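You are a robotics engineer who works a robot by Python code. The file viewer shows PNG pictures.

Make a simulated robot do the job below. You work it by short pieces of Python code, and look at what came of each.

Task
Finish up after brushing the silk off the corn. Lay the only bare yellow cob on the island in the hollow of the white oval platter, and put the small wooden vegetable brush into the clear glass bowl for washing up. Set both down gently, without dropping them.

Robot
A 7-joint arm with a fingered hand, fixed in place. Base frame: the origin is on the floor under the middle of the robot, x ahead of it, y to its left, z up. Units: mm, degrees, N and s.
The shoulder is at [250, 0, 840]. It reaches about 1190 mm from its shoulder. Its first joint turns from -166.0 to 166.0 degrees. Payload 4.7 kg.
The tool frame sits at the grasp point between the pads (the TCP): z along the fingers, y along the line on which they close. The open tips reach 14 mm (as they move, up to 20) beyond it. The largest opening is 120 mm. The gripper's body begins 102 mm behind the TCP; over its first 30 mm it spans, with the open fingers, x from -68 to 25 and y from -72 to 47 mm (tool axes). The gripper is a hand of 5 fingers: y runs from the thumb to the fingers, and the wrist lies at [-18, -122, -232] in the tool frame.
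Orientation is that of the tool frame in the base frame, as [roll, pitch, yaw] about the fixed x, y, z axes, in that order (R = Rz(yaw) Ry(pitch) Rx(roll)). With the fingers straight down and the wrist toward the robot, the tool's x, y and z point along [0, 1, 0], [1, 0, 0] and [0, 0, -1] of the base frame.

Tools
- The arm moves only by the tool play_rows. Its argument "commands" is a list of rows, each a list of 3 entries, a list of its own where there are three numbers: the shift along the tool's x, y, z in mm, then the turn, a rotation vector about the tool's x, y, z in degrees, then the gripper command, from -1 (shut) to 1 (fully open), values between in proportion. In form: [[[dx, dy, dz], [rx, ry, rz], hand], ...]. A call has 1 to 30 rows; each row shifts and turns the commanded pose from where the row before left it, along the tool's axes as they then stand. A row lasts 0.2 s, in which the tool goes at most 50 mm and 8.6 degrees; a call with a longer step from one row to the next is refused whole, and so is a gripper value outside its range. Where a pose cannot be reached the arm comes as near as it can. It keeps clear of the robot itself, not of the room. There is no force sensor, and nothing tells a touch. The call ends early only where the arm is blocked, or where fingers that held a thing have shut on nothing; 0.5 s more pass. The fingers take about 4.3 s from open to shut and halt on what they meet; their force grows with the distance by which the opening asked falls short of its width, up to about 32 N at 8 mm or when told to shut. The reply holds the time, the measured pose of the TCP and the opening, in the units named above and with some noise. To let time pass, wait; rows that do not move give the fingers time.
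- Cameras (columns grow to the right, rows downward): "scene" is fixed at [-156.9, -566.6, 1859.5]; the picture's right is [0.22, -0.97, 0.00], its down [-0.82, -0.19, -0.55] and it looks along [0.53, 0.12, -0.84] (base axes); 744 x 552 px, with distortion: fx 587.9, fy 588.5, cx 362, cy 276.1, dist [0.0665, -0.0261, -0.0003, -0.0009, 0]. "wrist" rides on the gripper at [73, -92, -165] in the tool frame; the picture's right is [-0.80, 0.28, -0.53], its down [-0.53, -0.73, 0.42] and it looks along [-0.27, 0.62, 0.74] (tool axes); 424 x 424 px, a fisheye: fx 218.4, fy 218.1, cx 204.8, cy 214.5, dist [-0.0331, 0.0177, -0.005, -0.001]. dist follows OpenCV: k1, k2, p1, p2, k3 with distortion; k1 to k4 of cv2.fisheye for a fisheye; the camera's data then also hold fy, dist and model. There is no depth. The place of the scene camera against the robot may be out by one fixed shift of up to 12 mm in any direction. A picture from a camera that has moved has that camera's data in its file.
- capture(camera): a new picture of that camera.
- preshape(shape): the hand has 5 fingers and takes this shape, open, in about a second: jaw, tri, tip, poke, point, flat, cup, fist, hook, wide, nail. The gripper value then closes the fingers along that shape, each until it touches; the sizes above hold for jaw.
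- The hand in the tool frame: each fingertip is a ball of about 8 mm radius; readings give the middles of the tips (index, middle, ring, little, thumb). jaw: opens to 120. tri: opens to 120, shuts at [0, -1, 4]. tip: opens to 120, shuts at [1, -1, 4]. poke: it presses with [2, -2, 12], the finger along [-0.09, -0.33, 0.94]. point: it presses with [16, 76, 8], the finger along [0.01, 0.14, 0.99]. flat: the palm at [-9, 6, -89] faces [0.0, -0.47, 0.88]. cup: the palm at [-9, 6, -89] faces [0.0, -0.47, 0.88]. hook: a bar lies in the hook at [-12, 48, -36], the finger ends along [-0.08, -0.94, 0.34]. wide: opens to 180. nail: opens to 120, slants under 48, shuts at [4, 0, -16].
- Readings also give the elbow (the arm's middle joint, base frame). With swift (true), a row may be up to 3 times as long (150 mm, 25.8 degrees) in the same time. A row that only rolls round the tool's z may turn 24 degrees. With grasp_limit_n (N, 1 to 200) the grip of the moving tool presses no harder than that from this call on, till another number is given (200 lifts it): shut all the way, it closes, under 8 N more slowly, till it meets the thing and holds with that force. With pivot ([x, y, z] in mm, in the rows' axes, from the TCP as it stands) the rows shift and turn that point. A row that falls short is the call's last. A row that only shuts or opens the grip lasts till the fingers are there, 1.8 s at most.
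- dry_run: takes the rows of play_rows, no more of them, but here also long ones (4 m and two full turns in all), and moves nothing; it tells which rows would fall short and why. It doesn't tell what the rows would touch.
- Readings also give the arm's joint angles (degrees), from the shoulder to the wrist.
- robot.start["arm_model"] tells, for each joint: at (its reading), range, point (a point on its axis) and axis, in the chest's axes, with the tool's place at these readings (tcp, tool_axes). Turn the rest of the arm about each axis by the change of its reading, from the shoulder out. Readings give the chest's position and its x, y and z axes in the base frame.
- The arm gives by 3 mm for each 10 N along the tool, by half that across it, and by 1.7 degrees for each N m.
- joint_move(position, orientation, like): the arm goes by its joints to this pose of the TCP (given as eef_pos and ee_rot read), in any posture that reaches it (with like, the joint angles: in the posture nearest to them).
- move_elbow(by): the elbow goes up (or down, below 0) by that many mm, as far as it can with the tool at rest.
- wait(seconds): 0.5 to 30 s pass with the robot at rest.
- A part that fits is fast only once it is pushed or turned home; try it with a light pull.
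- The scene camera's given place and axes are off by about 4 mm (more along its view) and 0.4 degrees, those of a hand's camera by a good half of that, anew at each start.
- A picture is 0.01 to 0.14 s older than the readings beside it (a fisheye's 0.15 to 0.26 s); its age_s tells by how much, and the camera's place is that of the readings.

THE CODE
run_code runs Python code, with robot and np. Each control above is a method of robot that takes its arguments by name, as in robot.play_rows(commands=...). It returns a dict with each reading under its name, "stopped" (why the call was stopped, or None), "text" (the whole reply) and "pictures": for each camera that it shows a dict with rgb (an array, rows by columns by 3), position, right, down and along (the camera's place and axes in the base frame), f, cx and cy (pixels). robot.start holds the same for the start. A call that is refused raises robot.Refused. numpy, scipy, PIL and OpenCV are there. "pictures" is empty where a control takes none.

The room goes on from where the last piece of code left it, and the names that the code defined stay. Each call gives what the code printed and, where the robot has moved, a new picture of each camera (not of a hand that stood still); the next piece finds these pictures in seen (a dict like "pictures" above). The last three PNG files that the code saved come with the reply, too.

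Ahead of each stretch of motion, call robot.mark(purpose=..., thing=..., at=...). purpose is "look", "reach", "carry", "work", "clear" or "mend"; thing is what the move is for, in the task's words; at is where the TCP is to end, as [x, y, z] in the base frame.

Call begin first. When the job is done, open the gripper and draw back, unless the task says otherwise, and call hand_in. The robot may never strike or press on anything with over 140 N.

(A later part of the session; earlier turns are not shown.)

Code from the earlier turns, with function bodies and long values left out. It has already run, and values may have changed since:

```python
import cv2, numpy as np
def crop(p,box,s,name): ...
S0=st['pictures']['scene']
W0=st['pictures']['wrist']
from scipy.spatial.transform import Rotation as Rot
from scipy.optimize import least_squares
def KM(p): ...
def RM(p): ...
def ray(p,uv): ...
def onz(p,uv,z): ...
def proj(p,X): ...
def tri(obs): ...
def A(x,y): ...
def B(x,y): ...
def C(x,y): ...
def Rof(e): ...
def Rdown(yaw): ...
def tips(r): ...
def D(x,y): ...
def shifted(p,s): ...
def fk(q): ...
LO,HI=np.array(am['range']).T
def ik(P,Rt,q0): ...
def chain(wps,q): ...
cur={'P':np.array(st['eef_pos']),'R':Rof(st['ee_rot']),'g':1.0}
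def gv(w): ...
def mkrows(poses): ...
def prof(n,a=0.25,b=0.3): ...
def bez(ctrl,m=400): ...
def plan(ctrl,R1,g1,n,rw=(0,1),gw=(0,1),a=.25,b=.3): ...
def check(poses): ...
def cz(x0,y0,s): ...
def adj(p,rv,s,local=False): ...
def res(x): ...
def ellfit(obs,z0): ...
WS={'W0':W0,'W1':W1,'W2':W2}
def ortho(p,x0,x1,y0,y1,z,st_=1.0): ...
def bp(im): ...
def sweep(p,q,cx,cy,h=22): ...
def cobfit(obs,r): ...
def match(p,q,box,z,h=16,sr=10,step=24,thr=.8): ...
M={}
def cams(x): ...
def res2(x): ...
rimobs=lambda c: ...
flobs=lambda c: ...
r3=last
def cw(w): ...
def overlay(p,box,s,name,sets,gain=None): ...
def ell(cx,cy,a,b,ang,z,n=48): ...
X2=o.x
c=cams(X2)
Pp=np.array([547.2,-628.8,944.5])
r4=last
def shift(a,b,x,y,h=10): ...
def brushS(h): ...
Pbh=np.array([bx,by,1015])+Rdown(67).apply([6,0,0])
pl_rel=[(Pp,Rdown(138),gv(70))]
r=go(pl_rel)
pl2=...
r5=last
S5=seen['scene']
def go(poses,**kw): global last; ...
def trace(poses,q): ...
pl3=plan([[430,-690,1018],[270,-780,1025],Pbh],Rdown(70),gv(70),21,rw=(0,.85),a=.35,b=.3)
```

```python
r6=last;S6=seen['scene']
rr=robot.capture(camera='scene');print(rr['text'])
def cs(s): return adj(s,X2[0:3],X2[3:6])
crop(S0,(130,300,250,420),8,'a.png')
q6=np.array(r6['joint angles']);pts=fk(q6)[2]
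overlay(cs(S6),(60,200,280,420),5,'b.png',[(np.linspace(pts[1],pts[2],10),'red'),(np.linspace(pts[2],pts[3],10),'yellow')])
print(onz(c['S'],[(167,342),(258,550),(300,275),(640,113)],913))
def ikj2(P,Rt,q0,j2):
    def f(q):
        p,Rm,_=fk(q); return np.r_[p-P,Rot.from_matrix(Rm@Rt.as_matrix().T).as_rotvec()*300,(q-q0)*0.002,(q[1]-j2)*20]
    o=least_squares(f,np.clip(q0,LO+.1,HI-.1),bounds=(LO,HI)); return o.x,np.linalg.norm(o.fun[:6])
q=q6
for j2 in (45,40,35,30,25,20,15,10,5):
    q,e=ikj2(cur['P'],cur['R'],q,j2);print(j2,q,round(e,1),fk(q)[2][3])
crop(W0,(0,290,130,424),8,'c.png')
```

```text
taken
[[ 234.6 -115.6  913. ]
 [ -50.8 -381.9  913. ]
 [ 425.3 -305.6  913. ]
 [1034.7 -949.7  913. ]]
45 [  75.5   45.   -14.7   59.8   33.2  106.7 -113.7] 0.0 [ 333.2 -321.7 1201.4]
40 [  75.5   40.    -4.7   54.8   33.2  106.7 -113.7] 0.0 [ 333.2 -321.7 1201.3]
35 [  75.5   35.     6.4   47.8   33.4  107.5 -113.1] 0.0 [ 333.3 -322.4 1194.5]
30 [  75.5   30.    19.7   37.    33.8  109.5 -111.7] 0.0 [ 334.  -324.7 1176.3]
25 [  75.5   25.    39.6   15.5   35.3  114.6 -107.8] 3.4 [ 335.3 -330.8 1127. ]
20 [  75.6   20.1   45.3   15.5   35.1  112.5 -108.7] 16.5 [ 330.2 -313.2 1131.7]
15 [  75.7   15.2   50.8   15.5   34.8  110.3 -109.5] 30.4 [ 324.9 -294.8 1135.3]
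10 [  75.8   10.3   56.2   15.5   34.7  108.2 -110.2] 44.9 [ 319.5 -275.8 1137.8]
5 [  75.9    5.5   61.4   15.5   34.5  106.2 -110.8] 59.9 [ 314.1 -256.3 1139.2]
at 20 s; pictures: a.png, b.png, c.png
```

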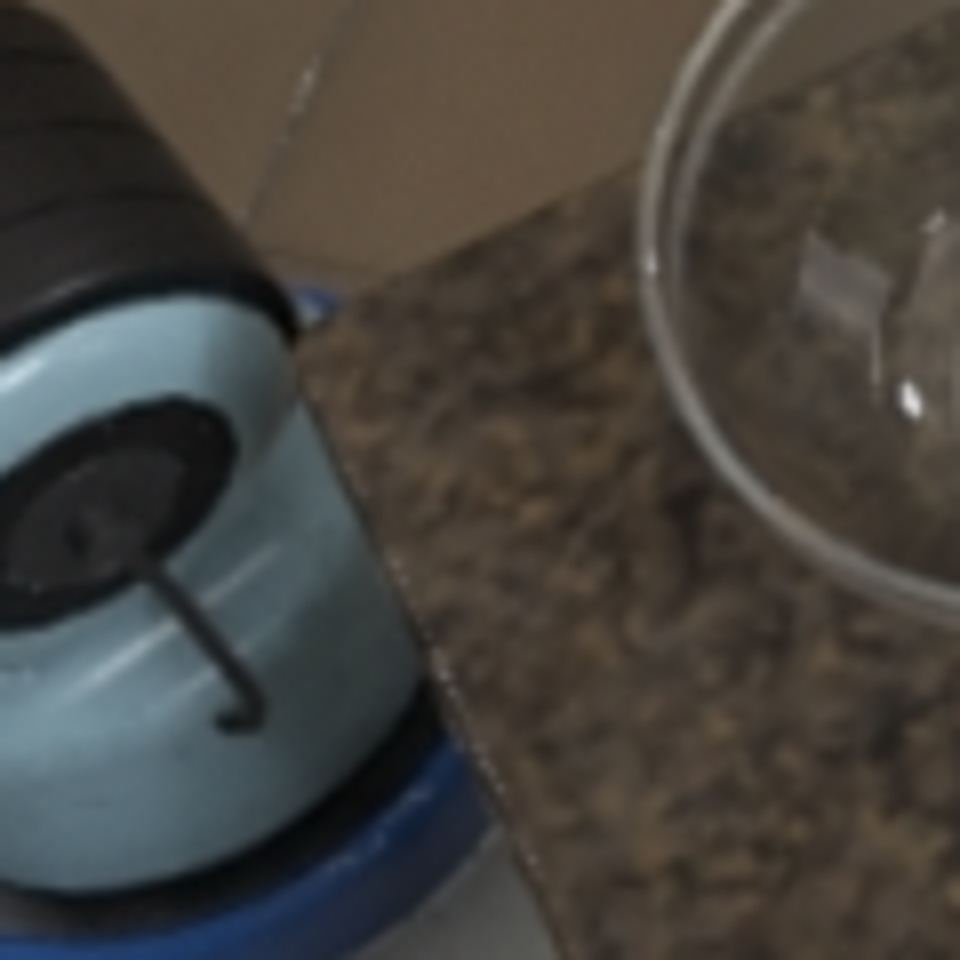

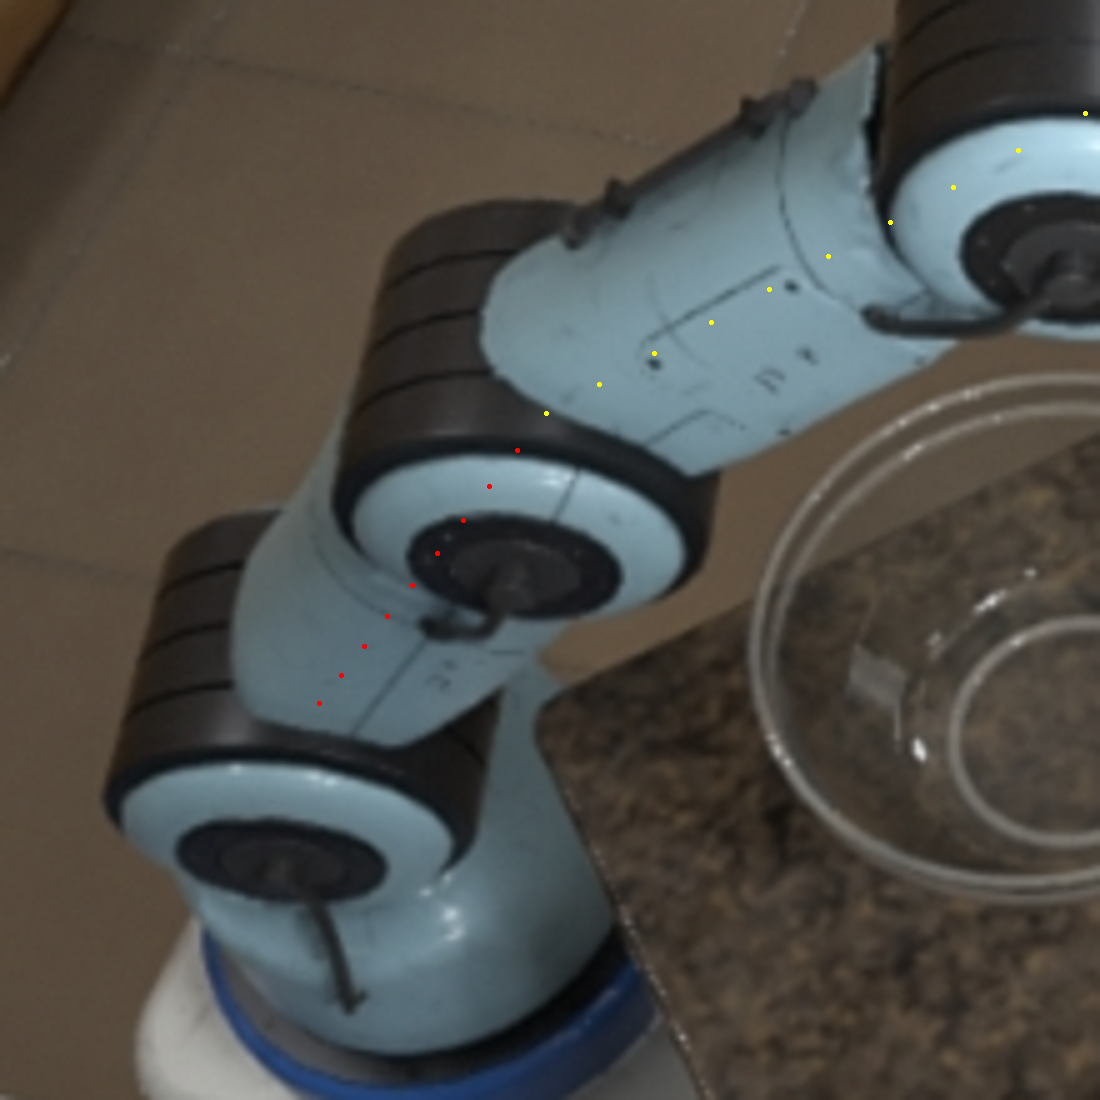

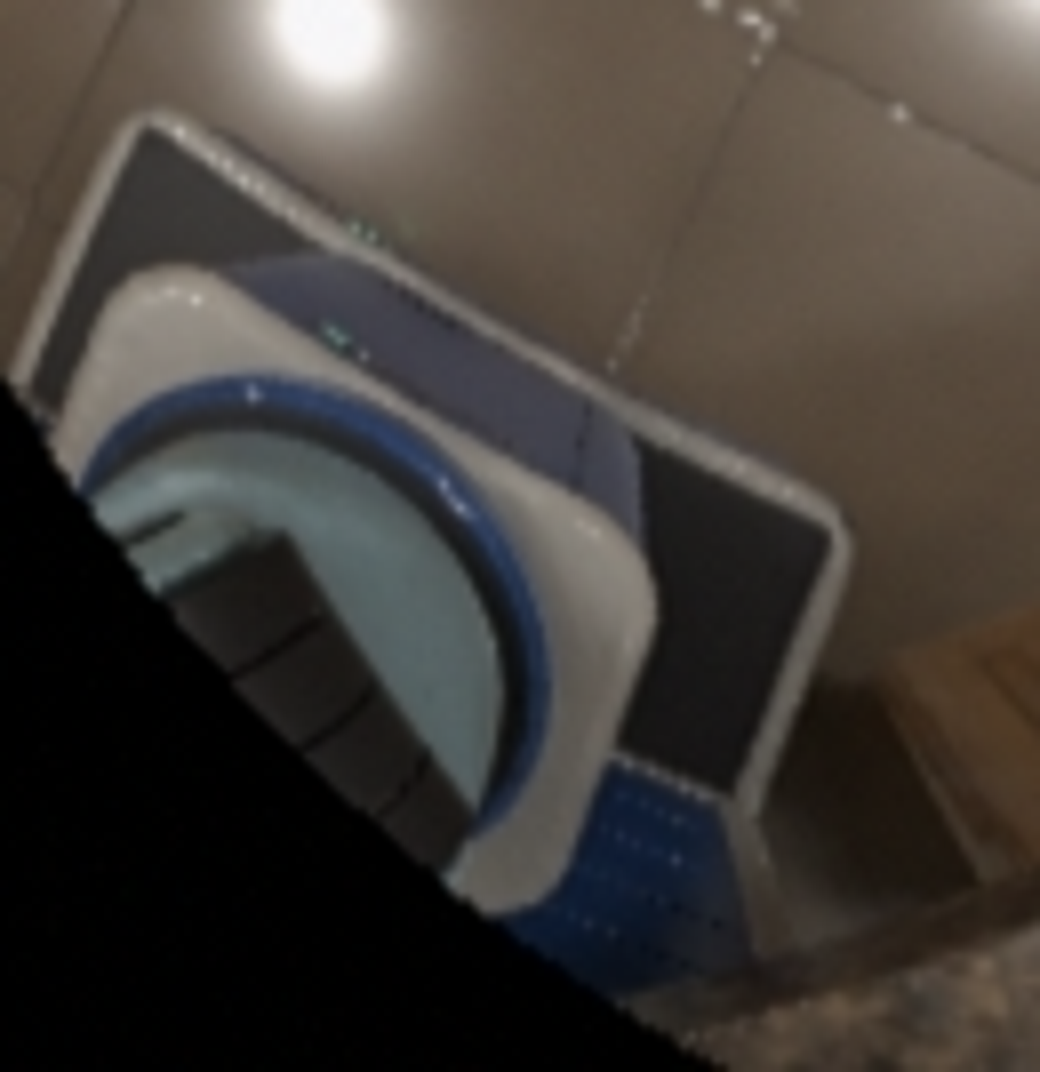

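```python
COR=np.array([234.6,-113,913.])
e1=np.array([800.1,-834.1,0]);e1/=np.linalg.norm(e1);e2=np.array([-285.4,-266.3,0]);e2/=np.linalg.norm(e2)
EDGE=np.vstack([COR+e1*t for t in np.arange(0,200,4)]+[COR+e2*t for t in np.arange(0,200,4)])
bb=onz(c['S'],[A(180,530),A(330,525),A(255,463),A(255,597)],919).mean(0);print('bowl base',bb)
RIM=ell(bb[0],bb[1],100,100,0,997,72)
def segd(a,b,X):
    t=np.clip((X-a)@(b-a)/((b-a)@(b-a)),0,1);return np.linalg.norm(X-a-t[:,None]*(b-a),axis=1).min()
def clr(q):
    p=fk(q)[2];return round(segd(p[1],p[2],EDGE)),round(min(segd(p[i],p[i+1],RIM) for i in range(1,6)))
for r in (r3,r5,r6): print(r['joint angles'],clr(r['joint angles']))
def trace(poses,q):
    q=np.array(q,float)
    for p,r,g in poses:
        q,e=ik(p,r,q);print(p,r.as_euler('xyz',degrees=True),q,round(e,1),clr(q))
    return q
def Rtilt(yaw,th): return Rdown(yaw)*Rot.from_rotvec([0,-th,0],degrees=True)
TH=22;Rb=Rtilt(70,TH);print(Rb.as_matrix().round(2).tolist())
Pb=np.array([180,-830,946])+Rdown(70).apply([7,0,0])
Pbh=Pb+Rb.apply([0,0,-75])+Rdown(70).apply([15,0,0]);print(Pb,Pbh)
pl3=plan([[440,-640,1020],[270,-730,1035],Pbh],Rb,gv(70),17,rw=(0,.7),a=.35,b=.3)
sv=dict(cur);cur['P'],cur['R']=Pbh,Rb;pl4=plan([Pb],Rb,gv(70),4);cur.update(sv)
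print('as is');trace(pl3+pl4,q6)
ql,_=ikj2(cur['P'],cur['R'],q6,28);print('lowered',ql,fk(ql)[2][3],clr(ql));trace(pl3+pl4,ql)
a=cv2.cvtColor(S0['rgb'],cv2.COLOR_RGB2GRAY);b=cv2.cvtColor(S6['rgb'],cv2.COLOR_RGB2GRAY)
for nm,xy in (('bowl',(275,330)),('bowl',(320,320)),('cart',(150,472)),('base',(95,412)),('platter',(415,275))): print(nm,shift(a,b,*xy))
```

```text
bowl base [ 267.2 -305.7  919. ]
[72.5, 34.0, 8.3, 48.9, 32.7, 107.0, -115.6] (66, 85)
[73.9, 35.1, 7.2, 46.8, 33.0, 108.9, -115.3] (63, 79)
[75.6, 34.7, 7.2, 47.1, 33.5, 107.5, -113.1] (62, 80)
[[0.32, 0.94, -0.13], [0.87, -0.34, -0.35], [-0.37, 0.0, -0.93]]
[ 182.4 -823.4  946. ] [ 197.1 -782.9 1015.5]
as is
[ 515.1 -643.6 1010.9] [-179.7    0.1  132.5] [  75.7   34.     7.5   47.8   33.4  106.9 -113. ] 0.0 (63, 83)
[ 507.4 -643.7 1011.8] [-179.3    0.7  130.6] [  76.5   32.4    8.2   49.5   33.4  105.  -112.8] 0.0 (65, 89)
[ 494.5 -644.9 1013.3] [-178.8    1.8  127.3] [  77.7   29.9    9.2   52.    33.5  102.1 -112.3] 0.0 (69, 99)
[ 476.7 -648.  1015.1] [-178.1    3.4  122.8] [  79.5   26.9   10.3   54.9   33.8   98.2 -111.5] 0.0 (73, 111)
[ 454.2 -653.7 1017.3] [-177.4    5.5  117. ] [  81.7   23.7   11.6   58.    34.2   93.4 -110.3] 0.0 (78, 124)
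[ 427.1 -662.4 1019.6] [-176.9    8.1  109.9] [  84.3   20.3   12.8   61.3   34.7   87.7 -108.8] 0.0 (83, 138)
[ 398.3 -673.4 1021.6] [-176.7   11.   102.2] [  86.9   17.3   14.    64.2   35.4   81.5 -106.9] 0.0 (88, 150)
[ 369.9 -685.5 1023.2] [-176.9   13.9   94.3] [  89.3   14.6   15.2   66.8   36.1   75.3 -104.8] 0.0 (92, 160)
[ 342.  -698.6 1024.4] [-177.5   16.7   86.4] [  91.5   12.4   16.2   69.    36.7   68.9 -102.6] 0.0 (96, 168)
[ 314.4 -712.4 1025. ] [-178.5   19.4   78.3] [  93.4   10.6   17.2   70.9   37.2   62.4 -100.1] 0.0 (99, 174)
[ 287.1 -727.  1024.9] [-180.    22.    70.1] [ 95.    9.1  18.1  72.5  37.6  55.7 -97.3] 0.0 (101, 179)
[ 260.3 -742.2 1024. ] [-180.   22.   70.] [ 97.2  11.7  17.4  69.8  38.   57.7 -98.8] 0.0 (97, 171)
[ 237.  -756.3 1022.2] [-180.   22.   70.] [ 99.1  14.3  16.6  67.1  38.3  59.5 -99.9] 0.0 (92, 162)
[ 219.3 -767.7 1020. ] [-180.   22.   70.] [ 100.4   16.5   16.    64.9   38.5   60.8 -100.7] 0.0 (89, 155)
[ 206.8 -776.1 1017.8] [-180.   22.   70.] [ 101.3   18.2   15.5   63.3   38.7   61.7 -101.2] 0.0 (86, 149)
[ 199.5 -781.2 1016.2] [-180.   22.   70.] [ 101.9   19.2   15.3   62.3   38.7   62.2 -101.4] 0.0 (84, 145)
[ 197.1 -782.9 1015.5] [-180.   22.   70.] [ 102.    19.6   15.2   62.    38.7   62.4 -101.5] 0.0 (83, 144)
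[ 194.6 -789.9 1003.6] [180.  22.  70.] [ 102.1   20.5   15.5   61.6   39.1   61.7 -102.2] 0.0 (81, 140)
[ 189.6 -803.8  979.8] [180.  22.  70.] [ 102.3   22.5   16.    60.8   39.7   60.5 -103.6] 0.0 (78, 131)
[ 184.5 -817.6  955.9] [180.  22.  70.] [ 102.4   24.6   16.5   59.7   40.3   59.5 -104.9] 0.0 (74, 122)
[ 182.4 -823.4  946. ] [180.  22.  70.] [ 102.5   25.5   16.7   59.2   40.6   59.  -105.4] 0.0 (72, 118)
lowered [  75.5   28.    26.7   30.1   34.2  111.1 -110.5] [ 334.6 -327.2 1161.6] (73, 95)
[ 515.1 -643.6 1010.9] [-179.7    0.1  132.5] [  75.7   27.3   27.1   30.6   34.2  110.5 -110.5] 0.0 (74, 98)
[ 507.4 -643.7 1011.8] [-179.3    0.7  130.6] [  76.5   25.3   28.5   31.9   34.2  108.7 -110.2] 0.0 (77, 105)
[ 494.5 -644.9 1013.3] [-178.8    1.8  127.3] [  77.7   22.3   30.3   33.8   34.2  105.9 -109.7] 0.0 (81, 115)
[ 476.7 -648.  1015.1] [-178.1    3.4  122.8] [  79.5   18.8   32.5   36.1   34.3  102.1 -108.8] 0.0 (87, 127)
[ 454.2 -653.7 1017.3] [-177.4    5.5  117. ] [  81.7   15.    34.8   38.6   34.4   97.5 -107.6] 0.0 (93, 141)
[ 427.1 -662.4 1019.6] [-176.9    8.1  109.9] [  84.3   11.    37.1   41.2   34.7   91.9 -105.8] 0.0 (99, 155)
[ 398.3 -673.4 1021.6] [-176.7   11.   102.2] [  86.9    7.3   39.3   43.6   35.1   85.9 -103.8] 0.0 (104, 167)
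[ 369.9 -685.5 1023.2] [-176.9   13.9   94.3] [  89.3    4.1   41.2   45.6   35.3   79.8 -101.5] 0.0 (109, 178)
[ 342.  -698.6 1024.4] [-177.5   16.7   86.4] [ 91.5   1.4  43.   47.4  35.5  73.6 -99. ] 0.0 (112, 187)
[ 314.4 -712.4 1025. ] [-178.5   19.4   78.3] [ 93.4  -0.8  44.6  48.9  35.5  67.3 -96.2] 0.0 (115, 195)
[ 287.1 -727.  1024.9] [-180.    22.    70.1] [ 95.   -2.7  46.1  50.1  35.3  60.7 -93. ] 0.0 (117, 200)
[ 260.3 -742.2 1024. ] [-180.   22.   70.] [ 97.2   0.5  44.7  47.6  35.9  62.5 -94.6] 0.0 (113, 189)
[ 237.  -756.3 1022.2] [-180.   22.   70.] [ 99.1   3.6  43.4  45.2  36.4  64.2 -95.9] 0.0 (109, 179)
[ 219.3 -767.7 1020. ] [-180.   22.   70.] [100.4   6.3  42.2  43.3  36.7  65.4 -96.7] 0.0 (105, 170)
[ 206.8 -776.1 1017.8] [-180.   22.   70.] [101.3   8.2  41.3  41.8  36.9  66.2 -97.2] 0.0 (102, 163)
[ 199.5 -781.2 1016.2] [-180.   22.   70.] [101.9   9.5  40.7  40.9  37.   66.7 -97.5] 0.0 (101, 159)
[ 197.1 -782.9 1015.5] [-180.   22.   70.] [102.    9.9  40.5  40.6  37.1  66.9 -97.6] 0.0 (100, 158)
[ 194.6 -789.9 1003.6] [180.  22.  70.] [102.1  10.9  40.7  40.2  37.3  66.2 -98.3] 0.0 (98, 153)
[ 189.6 -803.8  979.8] [180.  22.  70.] [102.3  13.1  41.1  39.3  37.8  65.1 -99.5] 0.0 (95, 143)
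[ 184.5 -817.6  955.9] [180.  22.  70.] [ 102.4   15.4   41.3   38.3   38.3   64.  -100.7] 0.0 (91, 133)
[ 182.4 -823.4  946. ] [180.  22.  70.] [ 102.5   16.5   41.3   37.8   38.5   63.5 -101.1] 0.0 (89, 128)
bowl (np.float64(-0.2), np.float64(0.2), np.float32(0.8814124))
bowl (np.float64(0.0), np.float64(0.0), np.float32(0.9905859))
cart (np.float64(0.0), np.float64(0.0), np.float32(0.9607809))
base (np.float64(0.0), np.float64(0.0), np.float32(0.9990282))
platter (np.float64(-0.2), np.float64(-0.2), np.float32(0.9985478))
at 20 s; pictures: none, as the robot has not moved
```

```python
robot.mark(purpose="mend",thing="arm clear of the island's corner",at=cur['P'].round(1).tolist())
r=robot.move_elbow(by=-33);print(r['text'],clr(r['joint angles']))
robot.mark(purpose="reach",thing="small wooden vegetable brush",at=Pb.round(1).tolist())
r=robot.preshape(shape='tri');print(r['text']);r7=r
cur['P']=np.array(r['eef_pos']);cur['R']=Rof(r['ee_rot']);cur['g']=1.0
pl3=plan([[440,-635,1020],[270,-730,1040],Pbh],Rb,gv(70),18,rw=(0,.7),a=.35,b=.3)
trace(pl3,r['joint angles']);d=check(pl3)
```

```text
time_s: 21.6
eef_pos: [518.0, -645.4, 1010.7]
ee_rot: [-179.8, 0.0, 133.3]
grip_width: 70.0
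shape: jaw
fingertips: [[6.5, 42.8, 6.0], [-12.5, 43.5, 4.6], [-31.9, 44.0, -0.3], [-51.5, 46.8, -13.6], [0.0, -43.8, 4.4]]
joint angles: [75.6, 28.4, 25.4, 31.2, 34.2, 110.9, -110.8]
elbow: [334.5, -327.3, 1163.1]
chest position: [250.5, -1.0, 840.4]
chest axes: [[1.0, 0.0, -0.0001], [0.0, 1.0, 0.0002], [0.0001, -0.0002, 1.0]] (72, 95)
time_s: 22.5
eef_pos: [517.9, -645.4, 1010.6]
ee_rot: [-179.9, 0.0, 133.1]
grip_width: 114.7
shape: tri
fingertips: [[10.7, 68.7, 4.3], [-9.2, 68.5, 5.2], [-29.2, -9.0, -59.9], [-43.2, -11.5, -68.8], [-0.2, -69.4, 3.7]]
joint angles: [75.6, 28.4, 25.3, 31.3, 34.3, 110.9, -110.8]
elbow: [334.5, -327.3, 1163.1]
chest position: [250.5, -1.0, 840.4]
chest axes: [[1.0, 0.0, -0.0001], [0.0, 1.0, 0.0002], [0.0001, -0.0002, 1.0]]
[ 515.6 -645.1 1010.9] [-179.8    0.2  132.5] [  75.8   28.    25.7   31.6   34.3  110.3 -110.6] 0.0 (73, 96)
[ 508.7 -644.7 1011.7] [-179.5    0.7  130.8] [  76.4   26.1   26.9   32.9   34.2  108.6 -110.4] 0.0 (76, 103)
[ 497.2 -644.9 1013.1] [-179.     1.7  127.9] [  77.5   23.3   28.6   34.9   34.2  106.  -110. ] 0.0 (80, 113)
[ 481.2 -646.7 1014.9] [-178.4    3.1  123.9] [  79.1   19.9   30.6   37.2   34.3  102.6 -109.3] 0.0 (85, 125)
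[ 460.9 -650.8 1017.2] [-177.7    4.9  118.7] [  81.1   16.3   32.7   39.6   34.4   98.4 -108.2] 0.0 (91, 138)
[ 436.5 -657.7 1019.6] [-177.1    7.2  112.4] [  83.4   12.5   34.8   42.1   34.7   93.4 -106.8] 0.0 (96, 151)
[ 409.  -667.4 1022.1] [-176.8    9.9  105.1] [  86.     8.9   36.9   44.5   35.    87.8 -104.9] 0.0 (102, 164)
[ 382.  -678.4 1024.2] [-176.8   12.6   97.8] [  88.3    5.8   38.7   46.6   35.3   82.2 -102.8] 0.0 (106, 175)
[ 355.5 -690.5 1025.8] [-177.2   15.3   90.4] [  90.5    3.2   40.3   48.3   35.6   76.4 -100.6] 0.0 (110, 184)
[ 329.3 -703.4 1026.8] [-177.9   17.9   82.9] [ 92.4   0.9  41.8  49.8  35.7  70.6 -98.1] 0.0 (113, 192)
[ 303.4 -717.  1027.2] [-179.1   20.4   75.2] [ 94.1  -1.   43.2  51.1  35.6  64.5 -95.3] 0.0 (115, 198)
[ 278.  -731.3 1026.9] [180.  22.  70.] [ 95.8  -1.   43.7  51.1  35.6  61.  -93.8] 0.0 (115, 198)
[ 252.9 -746.2 1025.5] [180.  22.  70.] [ 97.8   2.1  42.4  48.6  36.2  62.8 -95.3] 0.0 (111, 187)
[ 232.3 -759.  1023.3] [180.  22.  70.] [ 99.5   4.9  41.2  46.4  36.6  64.2 -96.3] 0.0 (107, 177)
[ 216.7 -769.3 1020.6] [180.  22.  70.] [100.6   7.3  40.2  44.6  36.9  65.2 -97.1] 0.0 (104, 169)
[ 205.7 -776.8 1018.1] [180.  22.  70.] [101.4   9.   39.4  43.3  37.1  65.9 -97.6] 0.0 (101, 163)
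[ 199.3 -781.4 1016.2] [180.  22.  70.] [101.9  10.1  39.   42.5  37.2  66.3 -97.9] 0.0 (100, 159)
[ 197.1 -782.9 1015.5] [180.  22.  70.] [102.   10.4  38.8  42.3  37.2  66.5 -98. ] 0.0 (99, 158)
max step 29.212247295719312 7.79678791311146
every row is in reach
fingertips at the last pose, as now bent (base frame): [[263.0, -797.0, 1008.0], [256.0, -816.0, 1015.0], [185.0, -782.0, 1083.0], [181.0, -791.0, 1097.0], [131.0, -759.0, 1013.0]]
at 23 s; pictures: scene, wrist
```

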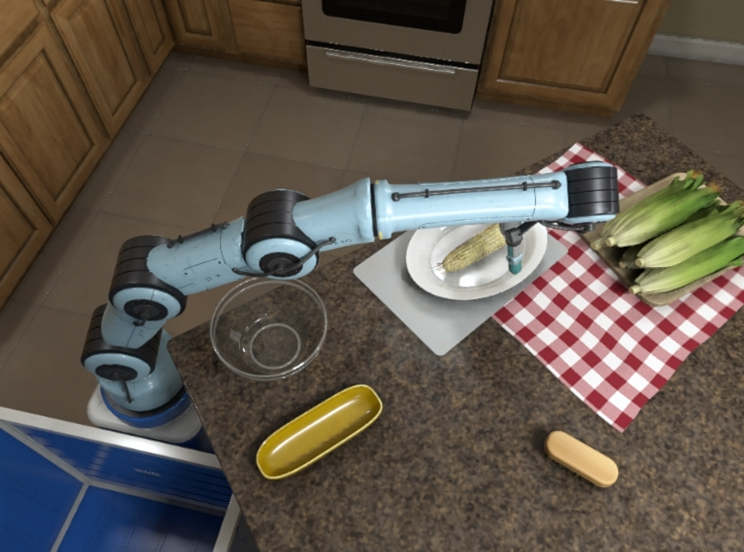

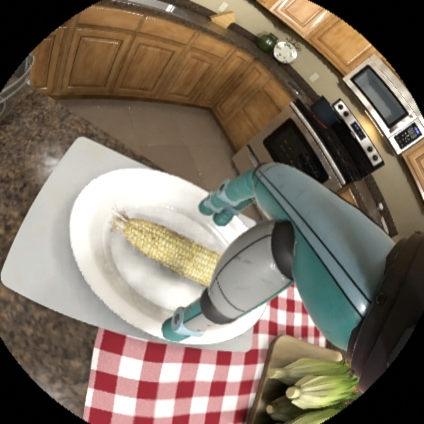

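```python
r8=go(pl3);print(clr(r8['joint angles']))
```

```text
time_s: 26.5
eef_pos: [195.9, -782.3, 1016.2]
ee_rot: [-179.8, 21.9, 70.0]
grip_width: 71.2
shape: tri
fingertips: [[10.8, 43.3, 4.8], [-10.6, 44.9, 5.6], [-30.1, -8.7, -65.9], [-42.9, -10.2, -73.2], [0.1, -44.6, 4.1]]
joint angles: [102.1, 10.3, 39.2, 41.7, 36.9, 66.8, -97.7]
elbow: [198.1, -250.9, 1206.3]
joints allow a turn about the tool's z of: [60.0, -70.0]
chest position: [250.5, -0.9, 840.4]
chest axes: [[1.0, 0.0, -0.0001], [0.0, 1.0, 0.0001], [0.0001, -0.0001, 1.0]]
cmd [ 197.1 -782.9 1015.5] stopped None
(99, 158)
at 27 s; pictures: scene, wrist
```

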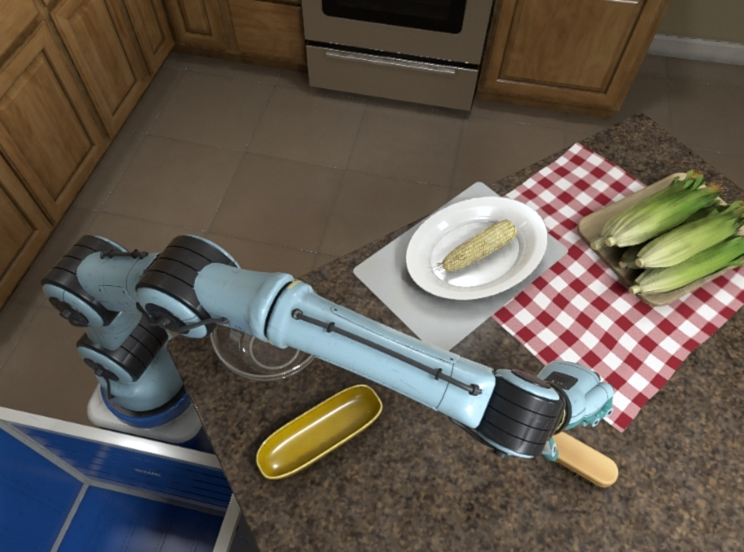

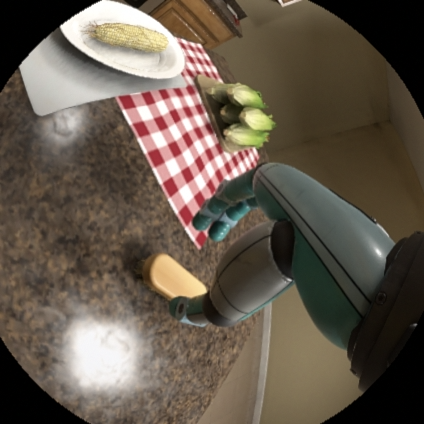

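```python
W8=seen['wrist'];S8=seen['scene']
WS['W8']=W8;WK=list(WS);c['W8']=cw(W8)
box2=(0,420,-980,-560)
gr=ortho(c['S'],*box2,914).astype(float);mask2=(gr.mean(2)>125)|((gr[...,0]-gr[...,2])>60)
m=match(c['S'],c['W8'],box2,913)
m=[e for e in m if mask2[int(e[0][1]-box2[2])-18:int(e[0][1]-box2[2])+18,int(e[0][0]-box2[0])-18:int(e[0][0]-box2[0])+18].mean()<.01]
print(len(m),np.mean([e[1] for e in m],0),np.std([e[1] for e in m],0));M['S','W8']=m
o=least_squares(res2,np.r_[X2,np.zeros(6)]);X2=o.x;print(X2.round(2).tolist());c=cams(X2)
print([ (e[0][:2].tolist(),e[1][:2].round(1).tolist()) for e in match(c['S'],c['W8'],(80,300,-880,-700),X2[12])])
def stadium(cx,cy,L,Wd,ang,z,n=10):
    t=np.linspace(-np.pi/2,np.pi/2,n);r=Wd/2;h=L/2-r
    p=np.vstack([np.c_[h+r*np.cos(t),r*np.sin(t)],np.c_[np.linspace(h,-h,n),np.full(n,r)]]);p=np.vstack([p,-p]);a=np.radians(ang)
    return np.c_[cx+p[:,0]*np.cos(a)-p[:,1]*np.sin(a),cy+p[:,0]*np.sin(a)+p[:,1]*np.cos(a),np.full(len(p),z)]
overlay(c['W8'],(120,235,220,325),11,'a.png',[],gain=(0,200))
sets=[]
for h,col in ((942,'red'),(950,'blue'),(958,'green')):
    (x,y),(L,Wd),an=brushS(h)[0];print(h,x,y,L,Wd,an);sets.append((stadium(x,y,L,Wd,an,h),col))
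overlay(c['W8'],(120,235,220,325),11,'b.png',sets,gain=(0,200))
overlay(c['S'],(530,415,630,500),11,'c.png',[],gain=(0,200))
```

```text
67 [-0.6 -1.   0. ] [0.3 0.4 0. ]
[0.33, 0.04, -0.16, -2.75, 4.91, 2.7, -0.07, 0.48, -0.18, 1.6, -2.31, -1.72, 913.08, 0.01, -0.02, -0.05, -0.0, 0.14, 0.06, 0.04, 0.06, 0.01, -0.05, -0.34, 0.56, 0.0, -0.0, 0.0, -0.32, -0.06, -1.01, -0.02, -0.01, -0.01, 0.05, -0.16, 0.02, -0.04, 0.03, 0.02, 0.37, 0.65, 0.29]
[([106.0, -854.0], [-0.1, 0.2]), ([130.0, -830.0], [0.5, 0.4]), ([250.0, -830.0], [0.2, -0.1]), ([154.0, -806.0], [-0.1, -0.1]), ([250.0, -806.0], [0.5, 0.2]), ([154.0, -782.0], [0.2, -0.1]), ([250.0, -782.0], [0.2, 0.1]), ([154.0, -758.0], [-0.0, 0.1]), ([178.0, -758.0], [0.0, 0.1]), ([202.0, -758.0], [-0.0, 0.3]), ([226.0, -758.0], [0.0, 0.1]), ([250.0, -758.0], [0.1, 0.0]), ([154.0, -734.0], [-0.2, -0.2]), ([178.0, -734.0], [0.1, 0.1]), ([202.0, -734.0], [0.0, 0.0]), ([226.0, -734.0], [0.0, 0.0]), ([250.0, -734.0], [0.1, 0.0])]
942 182.7291717529297 -833.51416015625 108.0826644897461 42.834293365478516 69.99149322509766
950 179.75259399414062 -831.1510620117188 107.14299774169922 42.461875915527344 69.9914779663086
958 176.7760009765625 -828.7879028320312 106.20335388183594 42.0894775390625 69.99150085449219
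at 27 s; pictures: a.png, b.png, c.png
```

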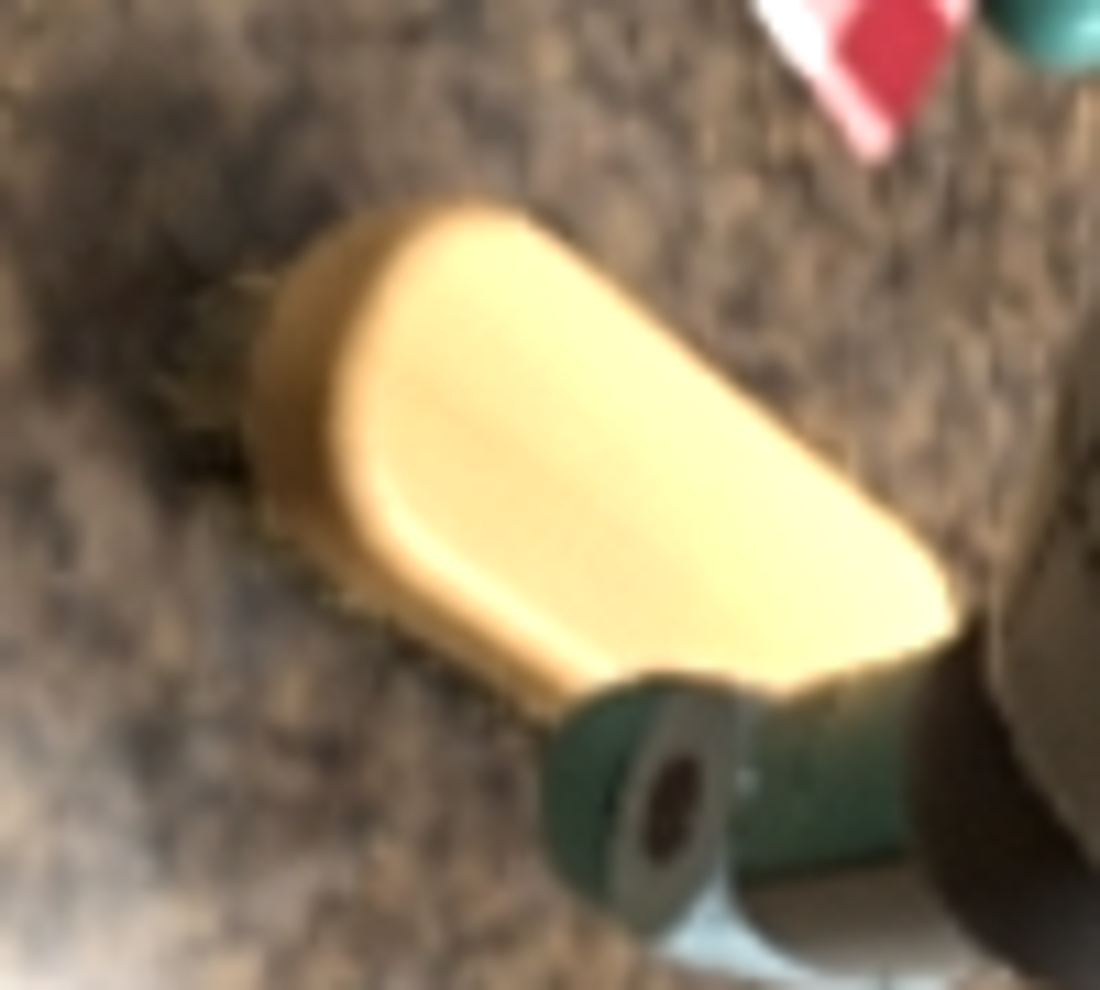

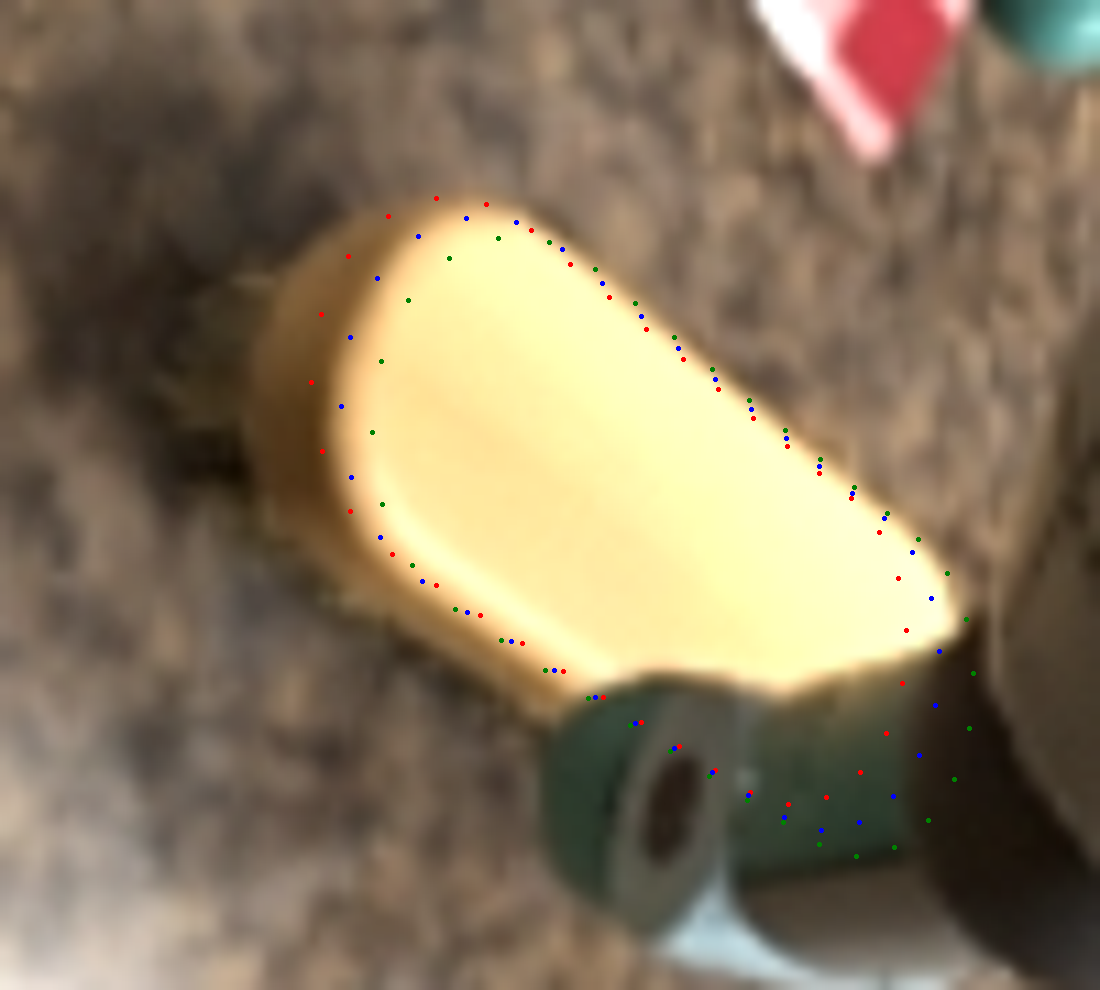

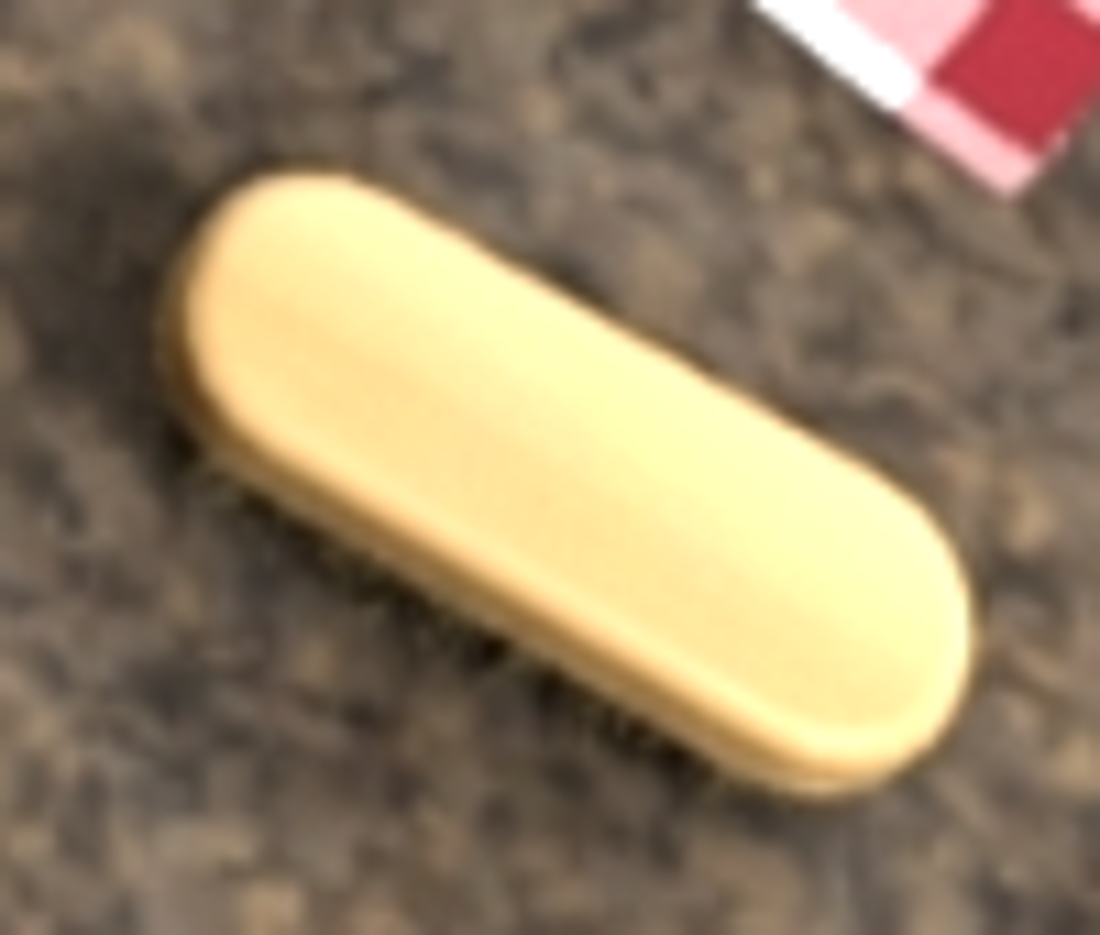

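```python
Pb=np.array([181.2,-829.4,945.3])
pl4=plan([Pb+Rb.apply([0,0,-35]),Pb],Rb,gv(70),8,a=.25,b=.55)
q=trace(pl4,r8['joint angles'])
assert clr(q)[0]>80
robot.mark(purpose="reach",thing="small wooden vegetable brush",at=Pb.round(1).tolist())
r9=go(pl4+[(Pb,Rb,-1.0)],grasp_limit_n=10)
W9=robot.capture(camera='wrist')['pictures']['wrist'];S9=robot.capture(camera='scene')['pictures']['scene']
crop(W9,(100,180,280,340),6,'a.png');crop(S9,(510,380,650,510),7,'b.png')
```

```text
[ 196.2 -785.8 1012.3] [180.  22.  70.] [102.1  10.7  39.3  41.5  37.2  66.5 -98. ] 0.0 (98, 156)
[ 193.3 -794.3 1002.3] [180.  22.  70.] [102.1  12.2  39.2  40.7  37.4  66.1 -98.4] 0.0 (96, 150)
[ 189.7 -805.1  988.5] [180.  22.  70.] [102.2  14.   39.   39.8  37.6  65.6 -99. ] 0.0 (93, 143)
[ 186.3 -814.9  973.9] [180.  22.  70.] [102.3  15.7  39.   39.   37.9  65.  -99.7] 0.0 (90, 135)
[ 183.9 -821.9  961.8] [180.  22.  70.] [ 102.4   16.8   39.1   38.4   38.1   64.4 -100.2] 0.0 (88, 130)
[ 182.3 -826.3  952.7] [180.  22.  70.] [ 102.4   17.6   39.3   38.1   38.3   64.  -100.7] 0.0 (87, 127)
[ 181.5 -828.7  947.2] [180.  22.  70.] [ 102.5   18.    39.4   38.    38.4   63.7 -101. ] 0.0 (86, 125)
[ 181.2 -829.4  945.3] [180.  22.  70.] [ 102.5   18.1   39.4   38.    38.5   63.6 -101.1] 0.0 (86, 124)
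time_s: 30.6
eef_pos: [180.9, -828.5, 946.0]
ee_rot: [-179.8, 21.9, 70.0]
grip_width: 38.0
shape: tri
fingertips: [[9.3, 25.8, 4.8], [-9.9, 26.4, 4.3], [-29.6, -9.1, -73.2], [-43.5, -8.9, -80.0], [-0.7, -31.1, 3.6]]
joint angles: [102.5, 18.1, 39.1, 38.3, 38.2, 63.6, -100.9]
elbow: [184.0, -295.4, 1170.9]
joints allow a turn about the tool's z of: [60.0, -70.0]
chest position: [250.5, -1.0, 840.4]
chest axes: [[1.0, 0.0, -0.0001], [0.0, 1.0, 0.0002], [0.0001, -0.0002, 1.0]]
cmd [ 181.2 -829.4  945.3] stopped None
at 31 s; pictures: scene, wrist, a.png, b.png
```

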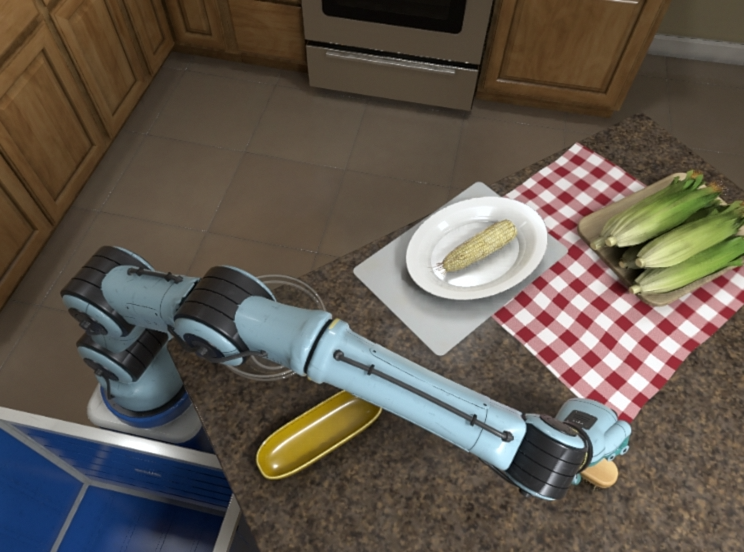

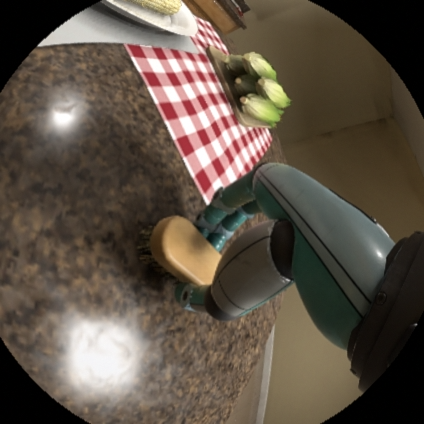

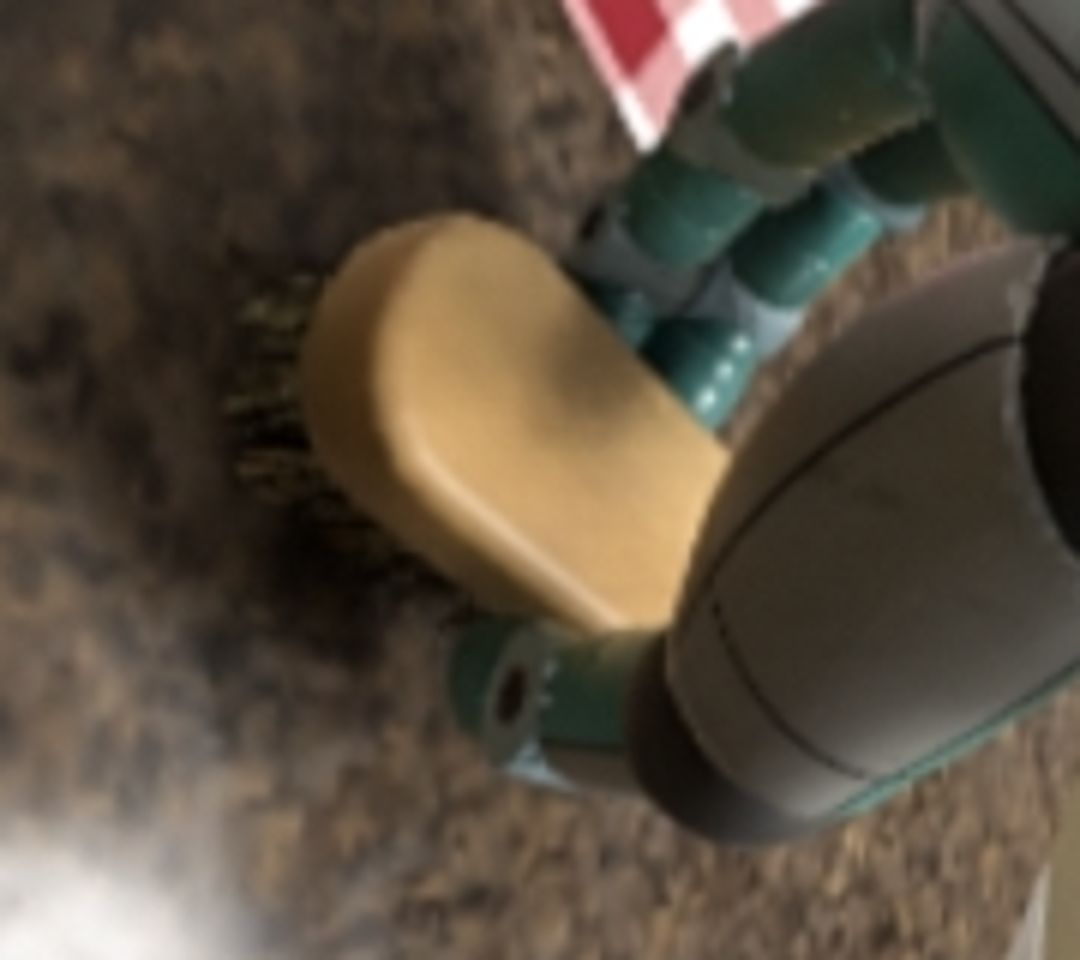

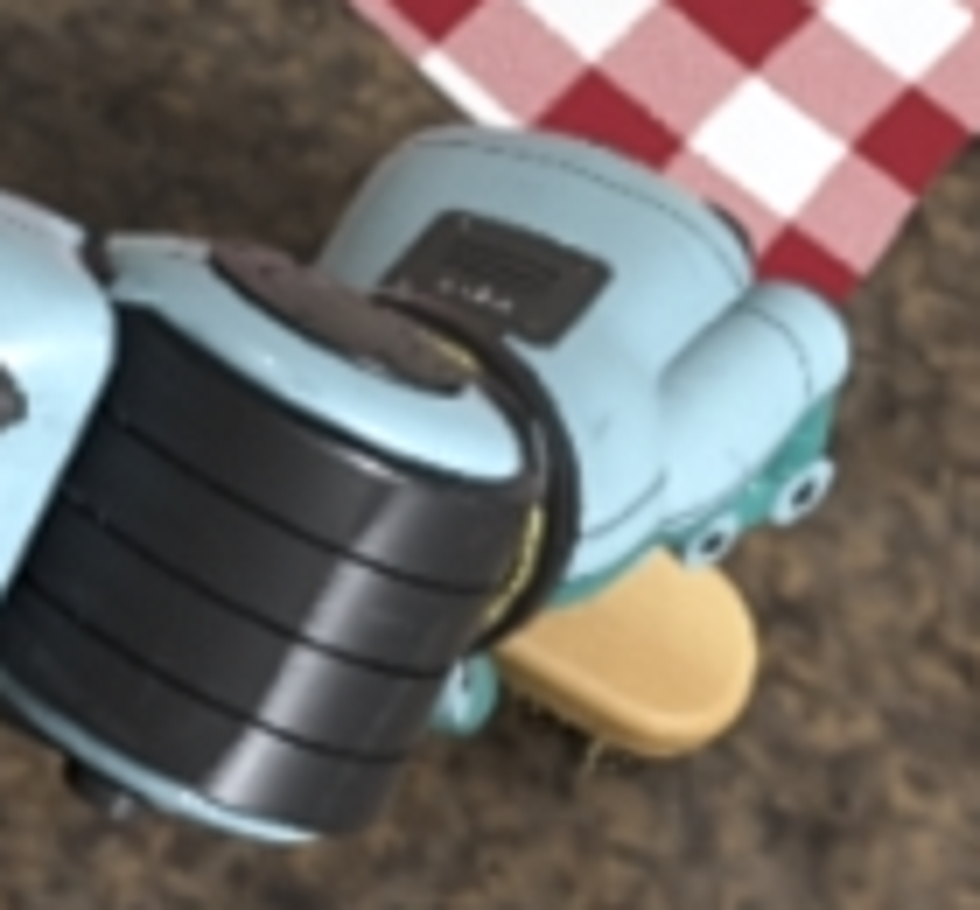

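```python
overlay(c['S'],(200,265,340,390),8,'a.png',[],gain=(0,190))
overlay(c['W1'],(0,235,100,424),6,'b.png',[],gain=(0,190))
overlay(c['W2'],(0,210,110,424),5,'c.png',[],gain=(0,190))
for yaw in (70,85,100,115,130):
    pl=plan([Pb+[0,10,70],Pb+[10,60,130],[267,-306,1110],[267,-306,1030]],Rtilt(yaw,TH),-1,14,rw=(.1,.9))
    q=np.array(r9['joint angles'])
    for p,r,g in pl: q,e=ik(p,r,q)
    print(yaw,q,round(e,1),clr(q))
    q,e=ik(np.array([267,-306,955.]),Rtilt(yaw,TH),q);print('   ',q,round(e,1),clr(q),fk(q)[2][[2,3,5]].round().tolist(),'cam',np.array([267,-306,955.])+Rtilt(yaw,TH).apply([73,-92,-165]))
```

```text
70 [ 110.5  -61.4   50.   100.7   39.1   73.4 -103.6] 0.0 (135, 203)
    [ 110.5  -65.2   54.9  107.6   40.9   67.3 -109. ] 0.0 (135, 128) [[327.0, 207.0, 942.0], [328.0, 209.0, 1190.0], [176.0, -198.0, 1177.0]] cam [ 224.8 -152.8 1080.6]
85 [ 113.7  -57.2   51.3   97.1   42.    83.9 -119. ] 0.0 (135, 203)
    [ 113.7  -60.5   56.3  103.7   42.9   77.8 -124.6] 0.0 (135, 128) [[335.0, 194.0, 960.0], [325.0, 172.0, 1206.0], [151.0, -225.0, 1177.0]] cam [ 186.6 -169.  1080.6]
100 [ 114.2  -52.4   52.3   93.2   41.8   92.9 -131.7] 0.0 (135, 203)
    [ 114.2  -55.4   57.4   99.4   41.8   86.7 -137.2] 0.0 (135, 128) [[332.0, 183.0, 979.0], [311.0, 136.0, 1221.0], [134.0, -258.0, 1177.0]] cam [ 153.9 -194.4 1080.6]
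115 [ 112.8  -47.7   52.9   89.2   39.6  100.8 -143. ] 0.0 (135, 203)
    [ 112.8  -50.3   58.1   95.    38.9   94.3 -148.3] 0.0 (135, 128) [[323.0, 173.0, 996.0], [293.0, 103.0, 1232.0], [126.0, -294.0, 1177.0]] cam [ 128.9 -227.5 1080.6]
130 [ 110.2  -43.2   53.4   85.2   35.9  107.6 -153.7] 0.0 (135, 203)
    [ 110.2  -45.6   58.7   90.7   34.6  100.8 -158.6] 0.0 (135, 128) [[310.0, 163.0, 1011.0], [277.0, 73.0, 1238.0], [128.0, -331.0, 1177.0]] cam [ 113.3 -265.9 1080.6]
at 31 s; pictures: a.png, b.png, c.png
```

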